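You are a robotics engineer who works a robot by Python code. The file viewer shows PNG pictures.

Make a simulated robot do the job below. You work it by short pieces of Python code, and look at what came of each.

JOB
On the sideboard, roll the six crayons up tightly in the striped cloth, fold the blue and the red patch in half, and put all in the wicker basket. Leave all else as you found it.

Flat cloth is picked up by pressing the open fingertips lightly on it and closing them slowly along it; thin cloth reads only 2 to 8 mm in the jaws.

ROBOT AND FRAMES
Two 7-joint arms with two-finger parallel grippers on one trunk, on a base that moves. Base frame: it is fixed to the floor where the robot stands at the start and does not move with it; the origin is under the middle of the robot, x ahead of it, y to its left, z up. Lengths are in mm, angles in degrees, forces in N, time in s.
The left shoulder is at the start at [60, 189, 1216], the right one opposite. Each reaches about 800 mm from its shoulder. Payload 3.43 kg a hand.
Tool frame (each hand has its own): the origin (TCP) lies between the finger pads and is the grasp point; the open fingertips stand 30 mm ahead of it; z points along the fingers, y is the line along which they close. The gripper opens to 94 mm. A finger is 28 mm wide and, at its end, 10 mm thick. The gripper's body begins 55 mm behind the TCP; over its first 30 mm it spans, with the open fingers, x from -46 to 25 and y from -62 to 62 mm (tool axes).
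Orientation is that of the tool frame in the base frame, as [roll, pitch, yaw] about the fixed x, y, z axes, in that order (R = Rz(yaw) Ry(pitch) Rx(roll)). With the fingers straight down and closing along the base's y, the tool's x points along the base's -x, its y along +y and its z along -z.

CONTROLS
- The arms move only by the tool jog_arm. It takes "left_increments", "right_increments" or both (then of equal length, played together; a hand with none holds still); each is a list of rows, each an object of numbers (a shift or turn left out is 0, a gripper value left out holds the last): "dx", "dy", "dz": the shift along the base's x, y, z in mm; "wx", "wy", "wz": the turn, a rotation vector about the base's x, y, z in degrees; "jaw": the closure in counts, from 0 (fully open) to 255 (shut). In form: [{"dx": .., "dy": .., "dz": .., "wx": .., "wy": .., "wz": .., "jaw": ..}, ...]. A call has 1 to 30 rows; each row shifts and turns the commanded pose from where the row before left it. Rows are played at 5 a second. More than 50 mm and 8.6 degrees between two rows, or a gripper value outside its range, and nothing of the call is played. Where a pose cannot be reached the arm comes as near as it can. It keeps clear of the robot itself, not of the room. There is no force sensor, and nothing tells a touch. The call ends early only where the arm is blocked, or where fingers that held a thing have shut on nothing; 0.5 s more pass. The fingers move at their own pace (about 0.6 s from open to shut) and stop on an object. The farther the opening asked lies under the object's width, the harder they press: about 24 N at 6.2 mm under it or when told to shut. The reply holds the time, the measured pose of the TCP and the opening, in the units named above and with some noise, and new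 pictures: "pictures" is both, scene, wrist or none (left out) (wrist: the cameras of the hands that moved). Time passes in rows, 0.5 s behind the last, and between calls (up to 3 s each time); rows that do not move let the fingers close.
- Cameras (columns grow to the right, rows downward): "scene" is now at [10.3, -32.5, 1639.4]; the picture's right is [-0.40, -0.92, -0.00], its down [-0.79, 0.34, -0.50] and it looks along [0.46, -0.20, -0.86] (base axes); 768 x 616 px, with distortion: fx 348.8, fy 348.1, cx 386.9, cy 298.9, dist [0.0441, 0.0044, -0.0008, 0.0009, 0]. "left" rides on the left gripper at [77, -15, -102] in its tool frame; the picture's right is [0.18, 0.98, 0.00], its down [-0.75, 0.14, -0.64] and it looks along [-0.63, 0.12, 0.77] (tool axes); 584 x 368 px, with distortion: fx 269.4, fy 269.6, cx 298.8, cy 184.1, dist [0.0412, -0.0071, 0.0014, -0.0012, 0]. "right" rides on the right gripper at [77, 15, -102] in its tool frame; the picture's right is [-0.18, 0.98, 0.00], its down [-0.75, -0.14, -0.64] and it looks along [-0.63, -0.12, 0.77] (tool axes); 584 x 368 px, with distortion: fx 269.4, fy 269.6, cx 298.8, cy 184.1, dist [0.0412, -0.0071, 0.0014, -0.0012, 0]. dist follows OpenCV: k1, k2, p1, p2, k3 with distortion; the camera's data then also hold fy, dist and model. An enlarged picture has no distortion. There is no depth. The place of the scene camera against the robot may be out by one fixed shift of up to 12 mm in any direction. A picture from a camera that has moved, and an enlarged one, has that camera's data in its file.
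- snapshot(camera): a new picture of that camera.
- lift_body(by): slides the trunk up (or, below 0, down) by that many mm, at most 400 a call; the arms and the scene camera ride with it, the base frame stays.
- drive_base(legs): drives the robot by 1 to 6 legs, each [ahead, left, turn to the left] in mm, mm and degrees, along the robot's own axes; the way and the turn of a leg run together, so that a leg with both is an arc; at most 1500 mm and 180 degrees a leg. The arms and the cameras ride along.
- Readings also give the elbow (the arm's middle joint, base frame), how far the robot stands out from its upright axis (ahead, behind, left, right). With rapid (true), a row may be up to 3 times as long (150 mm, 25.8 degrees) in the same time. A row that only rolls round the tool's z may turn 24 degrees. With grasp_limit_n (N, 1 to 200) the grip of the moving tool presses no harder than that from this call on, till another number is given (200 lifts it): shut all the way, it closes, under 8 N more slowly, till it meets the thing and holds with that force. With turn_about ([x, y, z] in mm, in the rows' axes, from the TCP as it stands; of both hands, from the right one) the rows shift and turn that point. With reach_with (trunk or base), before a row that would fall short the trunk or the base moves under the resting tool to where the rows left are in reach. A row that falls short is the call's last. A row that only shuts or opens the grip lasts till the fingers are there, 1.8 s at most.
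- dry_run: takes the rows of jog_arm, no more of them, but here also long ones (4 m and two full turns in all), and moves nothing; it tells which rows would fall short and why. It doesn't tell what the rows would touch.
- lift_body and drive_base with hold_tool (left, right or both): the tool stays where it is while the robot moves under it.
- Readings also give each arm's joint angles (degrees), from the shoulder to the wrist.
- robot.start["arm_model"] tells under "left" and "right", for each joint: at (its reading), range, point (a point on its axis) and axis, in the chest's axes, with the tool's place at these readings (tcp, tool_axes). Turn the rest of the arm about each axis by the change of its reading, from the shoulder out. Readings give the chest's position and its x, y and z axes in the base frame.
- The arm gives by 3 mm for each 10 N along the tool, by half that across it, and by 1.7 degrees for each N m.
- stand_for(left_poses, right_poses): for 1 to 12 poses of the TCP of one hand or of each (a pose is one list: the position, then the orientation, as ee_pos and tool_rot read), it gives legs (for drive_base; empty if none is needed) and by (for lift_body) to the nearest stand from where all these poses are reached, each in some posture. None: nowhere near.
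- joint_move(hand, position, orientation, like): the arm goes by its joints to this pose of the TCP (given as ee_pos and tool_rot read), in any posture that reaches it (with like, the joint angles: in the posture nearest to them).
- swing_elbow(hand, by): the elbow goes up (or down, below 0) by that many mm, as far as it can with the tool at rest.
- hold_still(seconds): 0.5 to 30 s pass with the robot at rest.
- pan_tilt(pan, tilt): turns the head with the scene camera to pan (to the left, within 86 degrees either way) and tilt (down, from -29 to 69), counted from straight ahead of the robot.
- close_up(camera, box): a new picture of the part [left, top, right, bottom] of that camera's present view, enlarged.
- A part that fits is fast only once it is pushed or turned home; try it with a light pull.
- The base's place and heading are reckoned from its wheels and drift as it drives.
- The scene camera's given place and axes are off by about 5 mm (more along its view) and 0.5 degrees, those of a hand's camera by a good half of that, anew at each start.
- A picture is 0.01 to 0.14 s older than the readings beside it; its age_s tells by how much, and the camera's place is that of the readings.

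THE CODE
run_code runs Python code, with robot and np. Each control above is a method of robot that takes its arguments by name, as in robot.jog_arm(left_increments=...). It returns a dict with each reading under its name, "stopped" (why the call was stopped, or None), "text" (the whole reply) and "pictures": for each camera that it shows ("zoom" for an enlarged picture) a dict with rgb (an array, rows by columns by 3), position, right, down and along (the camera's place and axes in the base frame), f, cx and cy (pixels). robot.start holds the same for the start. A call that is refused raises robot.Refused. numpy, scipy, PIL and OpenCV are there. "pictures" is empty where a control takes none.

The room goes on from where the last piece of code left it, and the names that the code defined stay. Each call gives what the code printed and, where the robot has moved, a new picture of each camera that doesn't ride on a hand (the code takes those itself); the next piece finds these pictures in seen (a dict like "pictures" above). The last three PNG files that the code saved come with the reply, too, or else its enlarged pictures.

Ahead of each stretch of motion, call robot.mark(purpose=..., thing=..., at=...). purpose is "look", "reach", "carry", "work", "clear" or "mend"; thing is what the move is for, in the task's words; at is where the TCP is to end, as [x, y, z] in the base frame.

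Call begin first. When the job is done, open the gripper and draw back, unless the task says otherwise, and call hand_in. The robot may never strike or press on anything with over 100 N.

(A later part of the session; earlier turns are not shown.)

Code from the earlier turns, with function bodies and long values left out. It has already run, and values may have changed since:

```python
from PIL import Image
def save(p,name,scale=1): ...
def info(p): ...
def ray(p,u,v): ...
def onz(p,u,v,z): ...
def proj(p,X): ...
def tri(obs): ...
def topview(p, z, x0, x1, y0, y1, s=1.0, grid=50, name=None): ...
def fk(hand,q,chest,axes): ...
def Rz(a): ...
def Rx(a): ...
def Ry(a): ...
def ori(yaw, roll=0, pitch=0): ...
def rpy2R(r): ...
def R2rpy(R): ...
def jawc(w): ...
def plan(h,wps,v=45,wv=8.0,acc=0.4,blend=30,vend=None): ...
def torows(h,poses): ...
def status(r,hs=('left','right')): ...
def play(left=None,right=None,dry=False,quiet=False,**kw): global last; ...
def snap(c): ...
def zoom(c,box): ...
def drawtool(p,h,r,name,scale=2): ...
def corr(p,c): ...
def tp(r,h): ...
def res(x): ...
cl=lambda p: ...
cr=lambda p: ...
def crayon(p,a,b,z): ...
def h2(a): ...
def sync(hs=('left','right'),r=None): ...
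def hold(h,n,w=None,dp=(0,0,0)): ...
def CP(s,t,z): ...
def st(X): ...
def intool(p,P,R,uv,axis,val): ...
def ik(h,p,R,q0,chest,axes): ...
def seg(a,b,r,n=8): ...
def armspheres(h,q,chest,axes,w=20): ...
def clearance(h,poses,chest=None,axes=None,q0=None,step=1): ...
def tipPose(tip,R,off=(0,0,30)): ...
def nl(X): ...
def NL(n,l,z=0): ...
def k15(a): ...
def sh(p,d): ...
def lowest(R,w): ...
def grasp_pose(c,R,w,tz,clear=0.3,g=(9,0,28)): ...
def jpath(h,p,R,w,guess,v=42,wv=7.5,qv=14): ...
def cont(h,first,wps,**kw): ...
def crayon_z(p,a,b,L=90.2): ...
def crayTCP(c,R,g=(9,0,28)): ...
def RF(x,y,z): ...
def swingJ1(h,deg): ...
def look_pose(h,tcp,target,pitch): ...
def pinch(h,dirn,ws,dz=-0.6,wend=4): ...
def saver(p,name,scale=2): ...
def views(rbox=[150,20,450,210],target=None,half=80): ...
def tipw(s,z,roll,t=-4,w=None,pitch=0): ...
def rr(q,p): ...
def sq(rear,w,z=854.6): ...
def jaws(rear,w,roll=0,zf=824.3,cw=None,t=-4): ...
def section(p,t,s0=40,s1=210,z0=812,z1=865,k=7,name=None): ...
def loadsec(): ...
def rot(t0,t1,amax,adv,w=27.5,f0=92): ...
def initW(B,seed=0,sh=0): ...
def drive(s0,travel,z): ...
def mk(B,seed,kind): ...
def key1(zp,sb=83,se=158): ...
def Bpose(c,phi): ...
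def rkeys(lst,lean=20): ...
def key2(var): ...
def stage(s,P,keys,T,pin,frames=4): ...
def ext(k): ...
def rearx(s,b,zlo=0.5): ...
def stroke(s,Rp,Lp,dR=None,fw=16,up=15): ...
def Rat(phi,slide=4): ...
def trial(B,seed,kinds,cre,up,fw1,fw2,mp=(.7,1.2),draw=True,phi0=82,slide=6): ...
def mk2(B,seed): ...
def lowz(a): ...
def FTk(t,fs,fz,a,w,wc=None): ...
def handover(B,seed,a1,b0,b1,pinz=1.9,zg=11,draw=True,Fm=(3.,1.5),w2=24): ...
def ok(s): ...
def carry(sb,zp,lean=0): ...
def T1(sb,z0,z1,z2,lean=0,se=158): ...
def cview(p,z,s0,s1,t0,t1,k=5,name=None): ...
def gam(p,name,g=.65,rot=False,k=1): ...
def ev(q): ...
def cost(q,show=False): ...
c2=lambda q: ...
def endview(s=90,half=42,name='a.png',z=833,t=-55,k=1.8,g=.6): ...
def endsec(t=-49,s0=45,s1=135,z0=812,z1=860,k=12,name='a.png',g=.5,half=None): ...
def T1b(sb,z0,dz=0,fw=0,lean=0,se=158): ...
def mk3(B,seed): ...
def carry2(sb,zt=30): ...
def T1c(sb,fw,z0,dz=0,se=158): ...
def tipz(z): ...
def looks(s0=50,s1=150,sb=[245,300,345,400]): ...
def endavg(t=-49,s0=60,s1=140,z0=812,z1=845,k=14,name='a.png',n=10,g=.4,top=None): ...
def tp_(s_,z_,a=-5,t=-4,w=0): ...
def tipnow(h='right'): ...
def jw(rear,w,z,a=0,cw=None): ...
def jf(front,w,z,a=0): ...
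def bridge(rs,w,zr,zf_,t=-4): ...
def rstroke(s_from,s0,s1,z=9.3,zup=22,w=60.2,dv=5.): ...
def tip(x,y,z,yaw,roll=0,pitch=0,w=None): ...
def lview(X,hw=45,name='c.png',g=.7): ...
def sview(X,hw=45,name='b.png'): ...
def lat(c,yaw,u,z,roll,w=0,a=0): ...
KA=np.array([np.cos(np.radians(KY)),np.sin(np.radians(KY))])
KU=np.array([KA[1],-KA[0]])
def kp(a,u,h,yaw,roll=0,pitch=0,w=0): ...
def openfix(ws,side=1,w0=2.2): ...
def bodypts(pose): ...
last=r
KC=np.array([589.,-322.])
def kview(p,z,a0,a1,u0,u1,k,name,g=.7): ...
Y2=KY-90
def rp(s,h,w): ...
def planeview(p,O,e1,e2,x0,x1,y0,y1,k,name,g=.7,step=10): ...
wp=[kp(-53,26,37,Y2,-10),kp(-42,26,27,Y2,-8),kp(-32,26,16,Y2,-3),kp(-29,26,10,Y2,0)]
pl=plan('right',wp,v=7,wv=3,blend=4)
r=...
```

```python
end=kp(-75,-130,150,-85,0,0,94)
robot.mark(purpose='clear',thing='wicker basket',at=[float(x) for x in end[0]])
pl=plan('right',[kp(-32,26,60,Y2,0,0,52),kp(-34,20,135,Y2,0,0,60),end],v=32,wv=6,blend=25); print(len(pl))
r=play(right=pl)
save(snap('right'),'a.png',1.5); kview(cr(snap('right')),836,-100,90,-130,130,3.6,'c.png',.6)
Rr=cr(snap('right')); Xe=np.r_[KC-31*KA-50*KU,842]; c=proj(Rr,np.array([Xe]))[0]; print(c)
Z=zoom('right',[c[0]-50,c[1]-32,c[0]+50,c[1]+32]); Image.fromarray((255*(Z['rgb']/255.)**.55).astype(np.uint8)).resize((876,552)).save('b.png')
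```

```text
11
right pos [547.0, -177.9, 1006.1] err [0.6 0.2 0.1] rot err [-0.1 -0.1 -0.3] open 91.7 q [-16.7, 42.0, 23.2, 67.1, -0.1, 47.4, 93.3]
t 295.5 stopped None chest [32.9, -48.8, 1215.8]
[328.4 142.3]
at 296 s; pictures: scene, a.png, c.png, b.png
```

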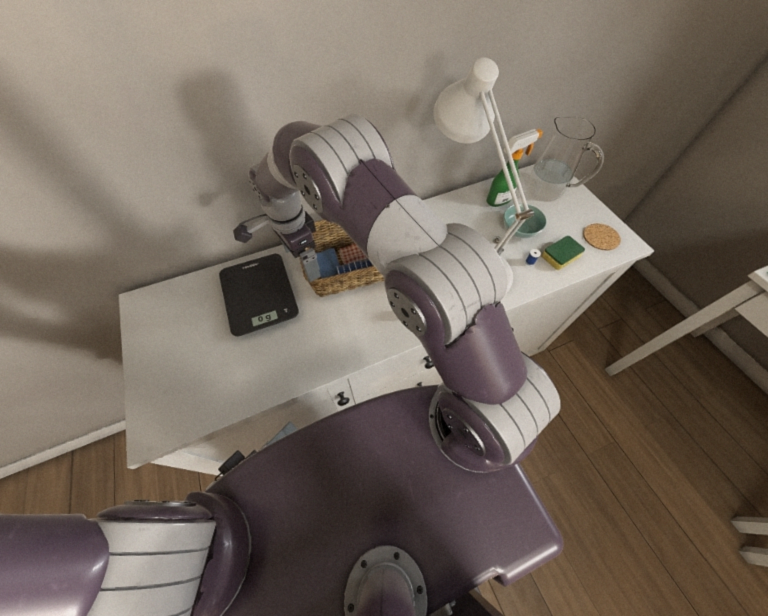

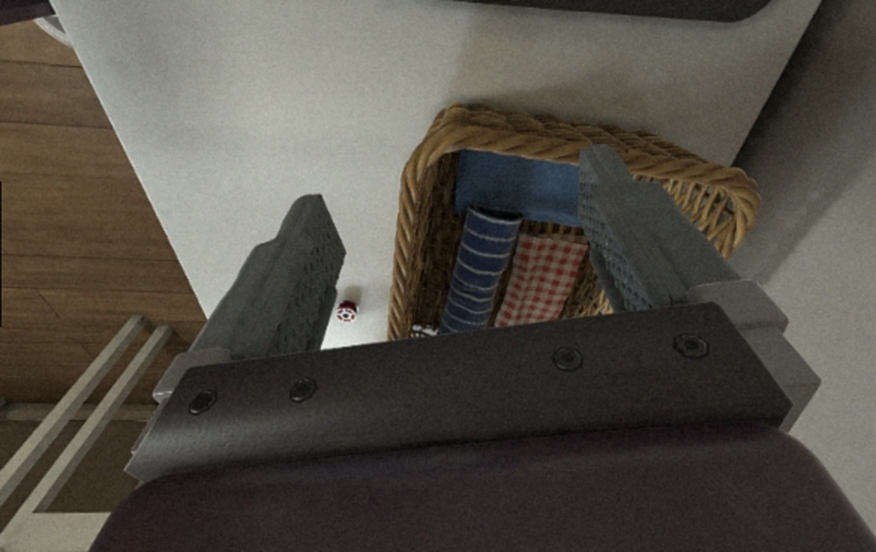

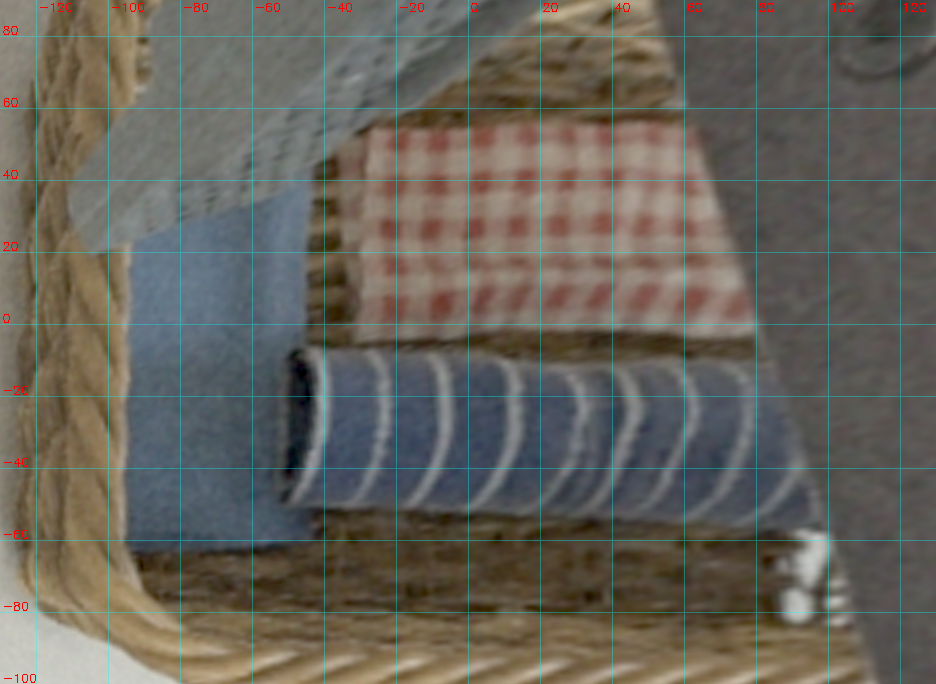

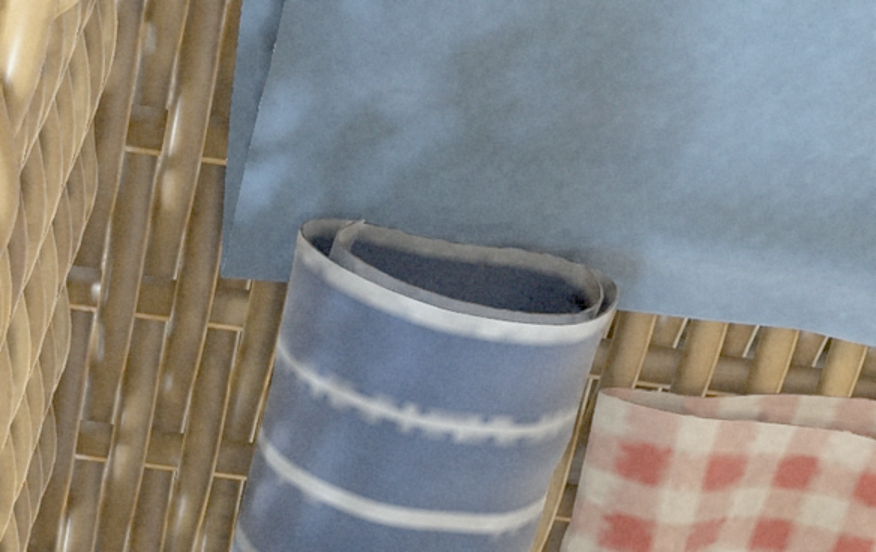

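```python
end=tip(425,-120,1000,-60,0,0,94)
robot.mark(purpose='clear',thing='wicker basket',at=[float(x) for x in end[0]])
r=play(right=plan('right',[end],v=32,wv=6))
S=snap('scene')
topview(robot.start['pictures']['scene'],822,150,800,-1100,400,.8,100,'a.png'); topview(S,822,150,800,-1100,400,.8,100,'b.png')
save(snap('right'),'c.png',1.5)
print(last['left_opening'],last['right_opening'])
```

```text
right pos [426.0, -120.1, 1030.0] err [ 1.  -0.1  0. ] rot err [ 0.1 -0.1  0.1] open 91.7 q [-27.7, 19.0, 33.3, 92.2, 0.0, 35.3, 78.8]
t 297.4 stopped None chest [32.4, -48.6, 1215.8]
93.6 91.7
at 297 s; pictures: scene, a.png, b.png, c.png
```

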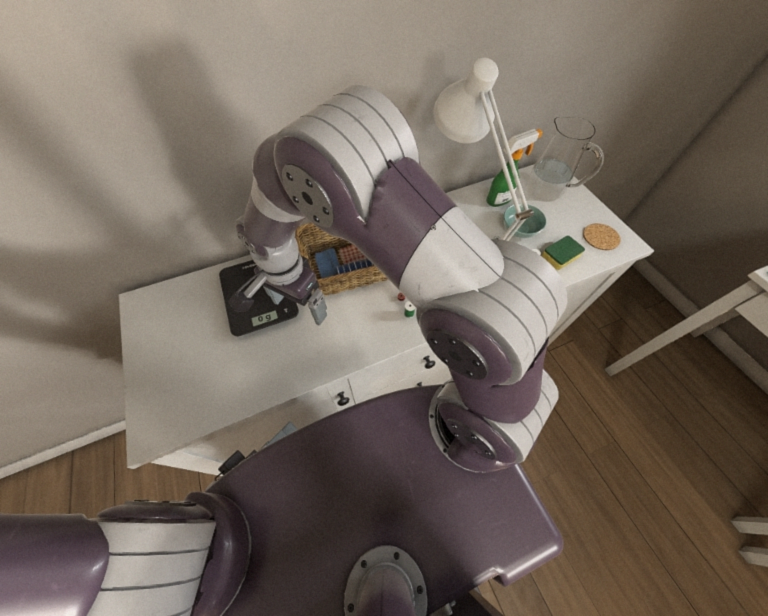

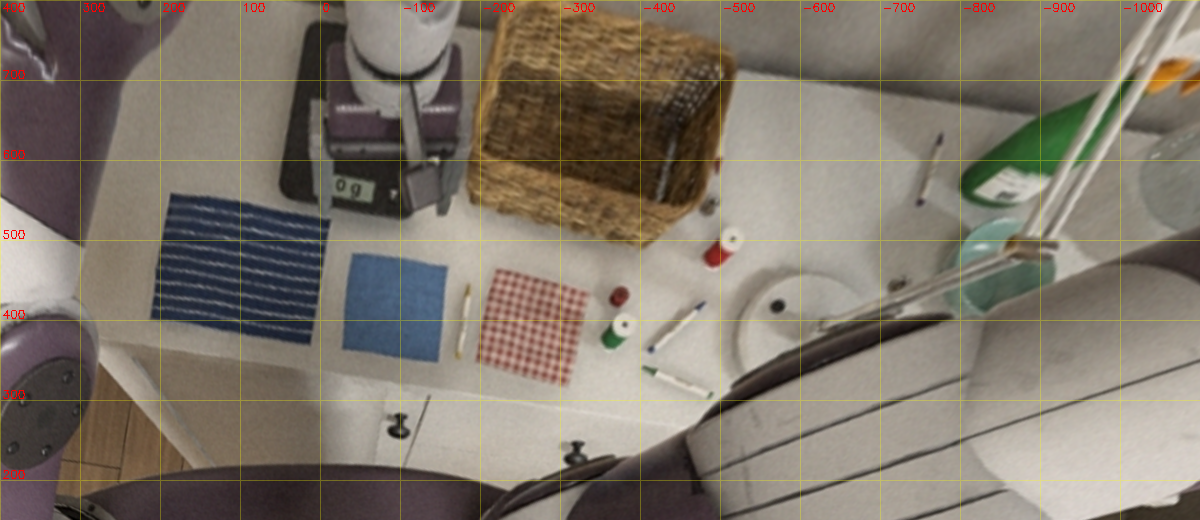

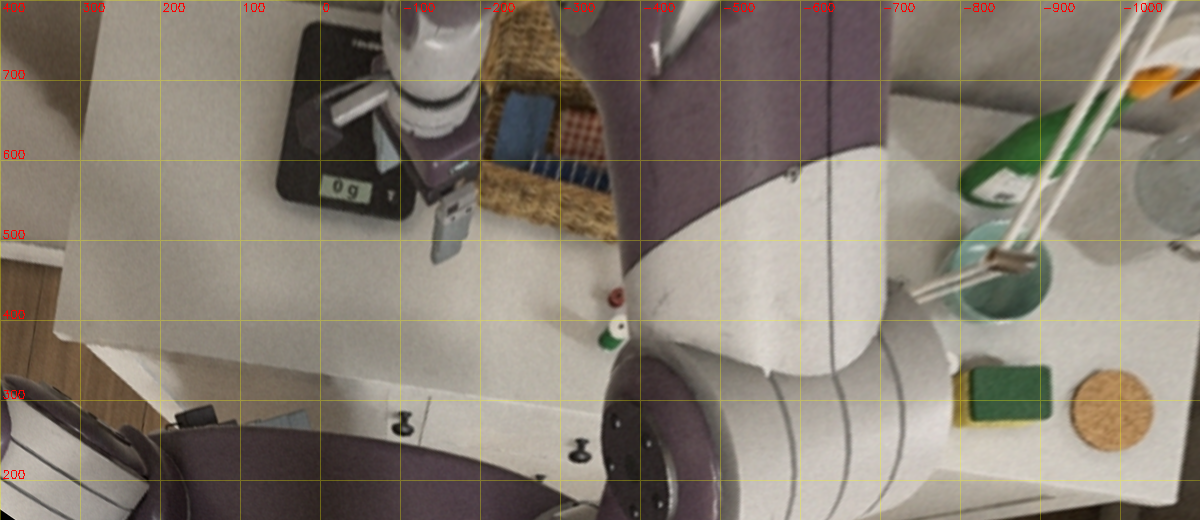

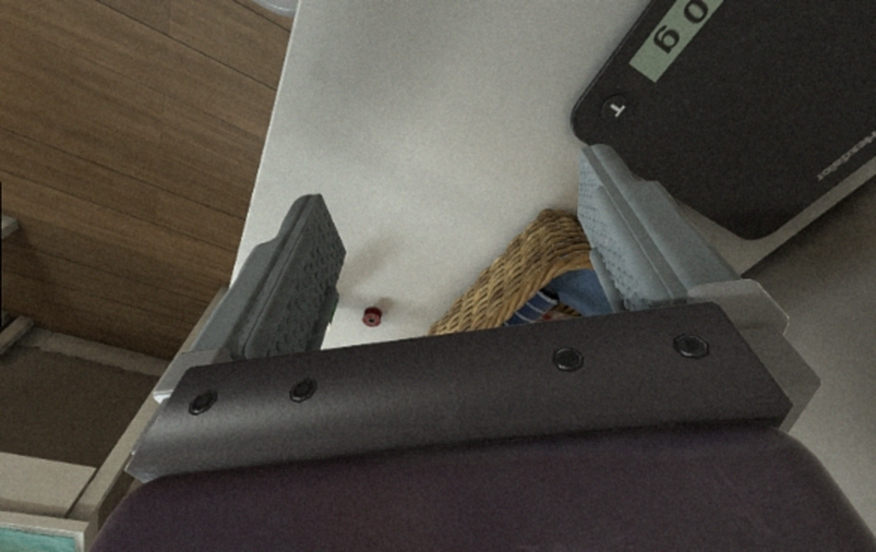

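Request:
hand_in()

```text
Handed in.
```

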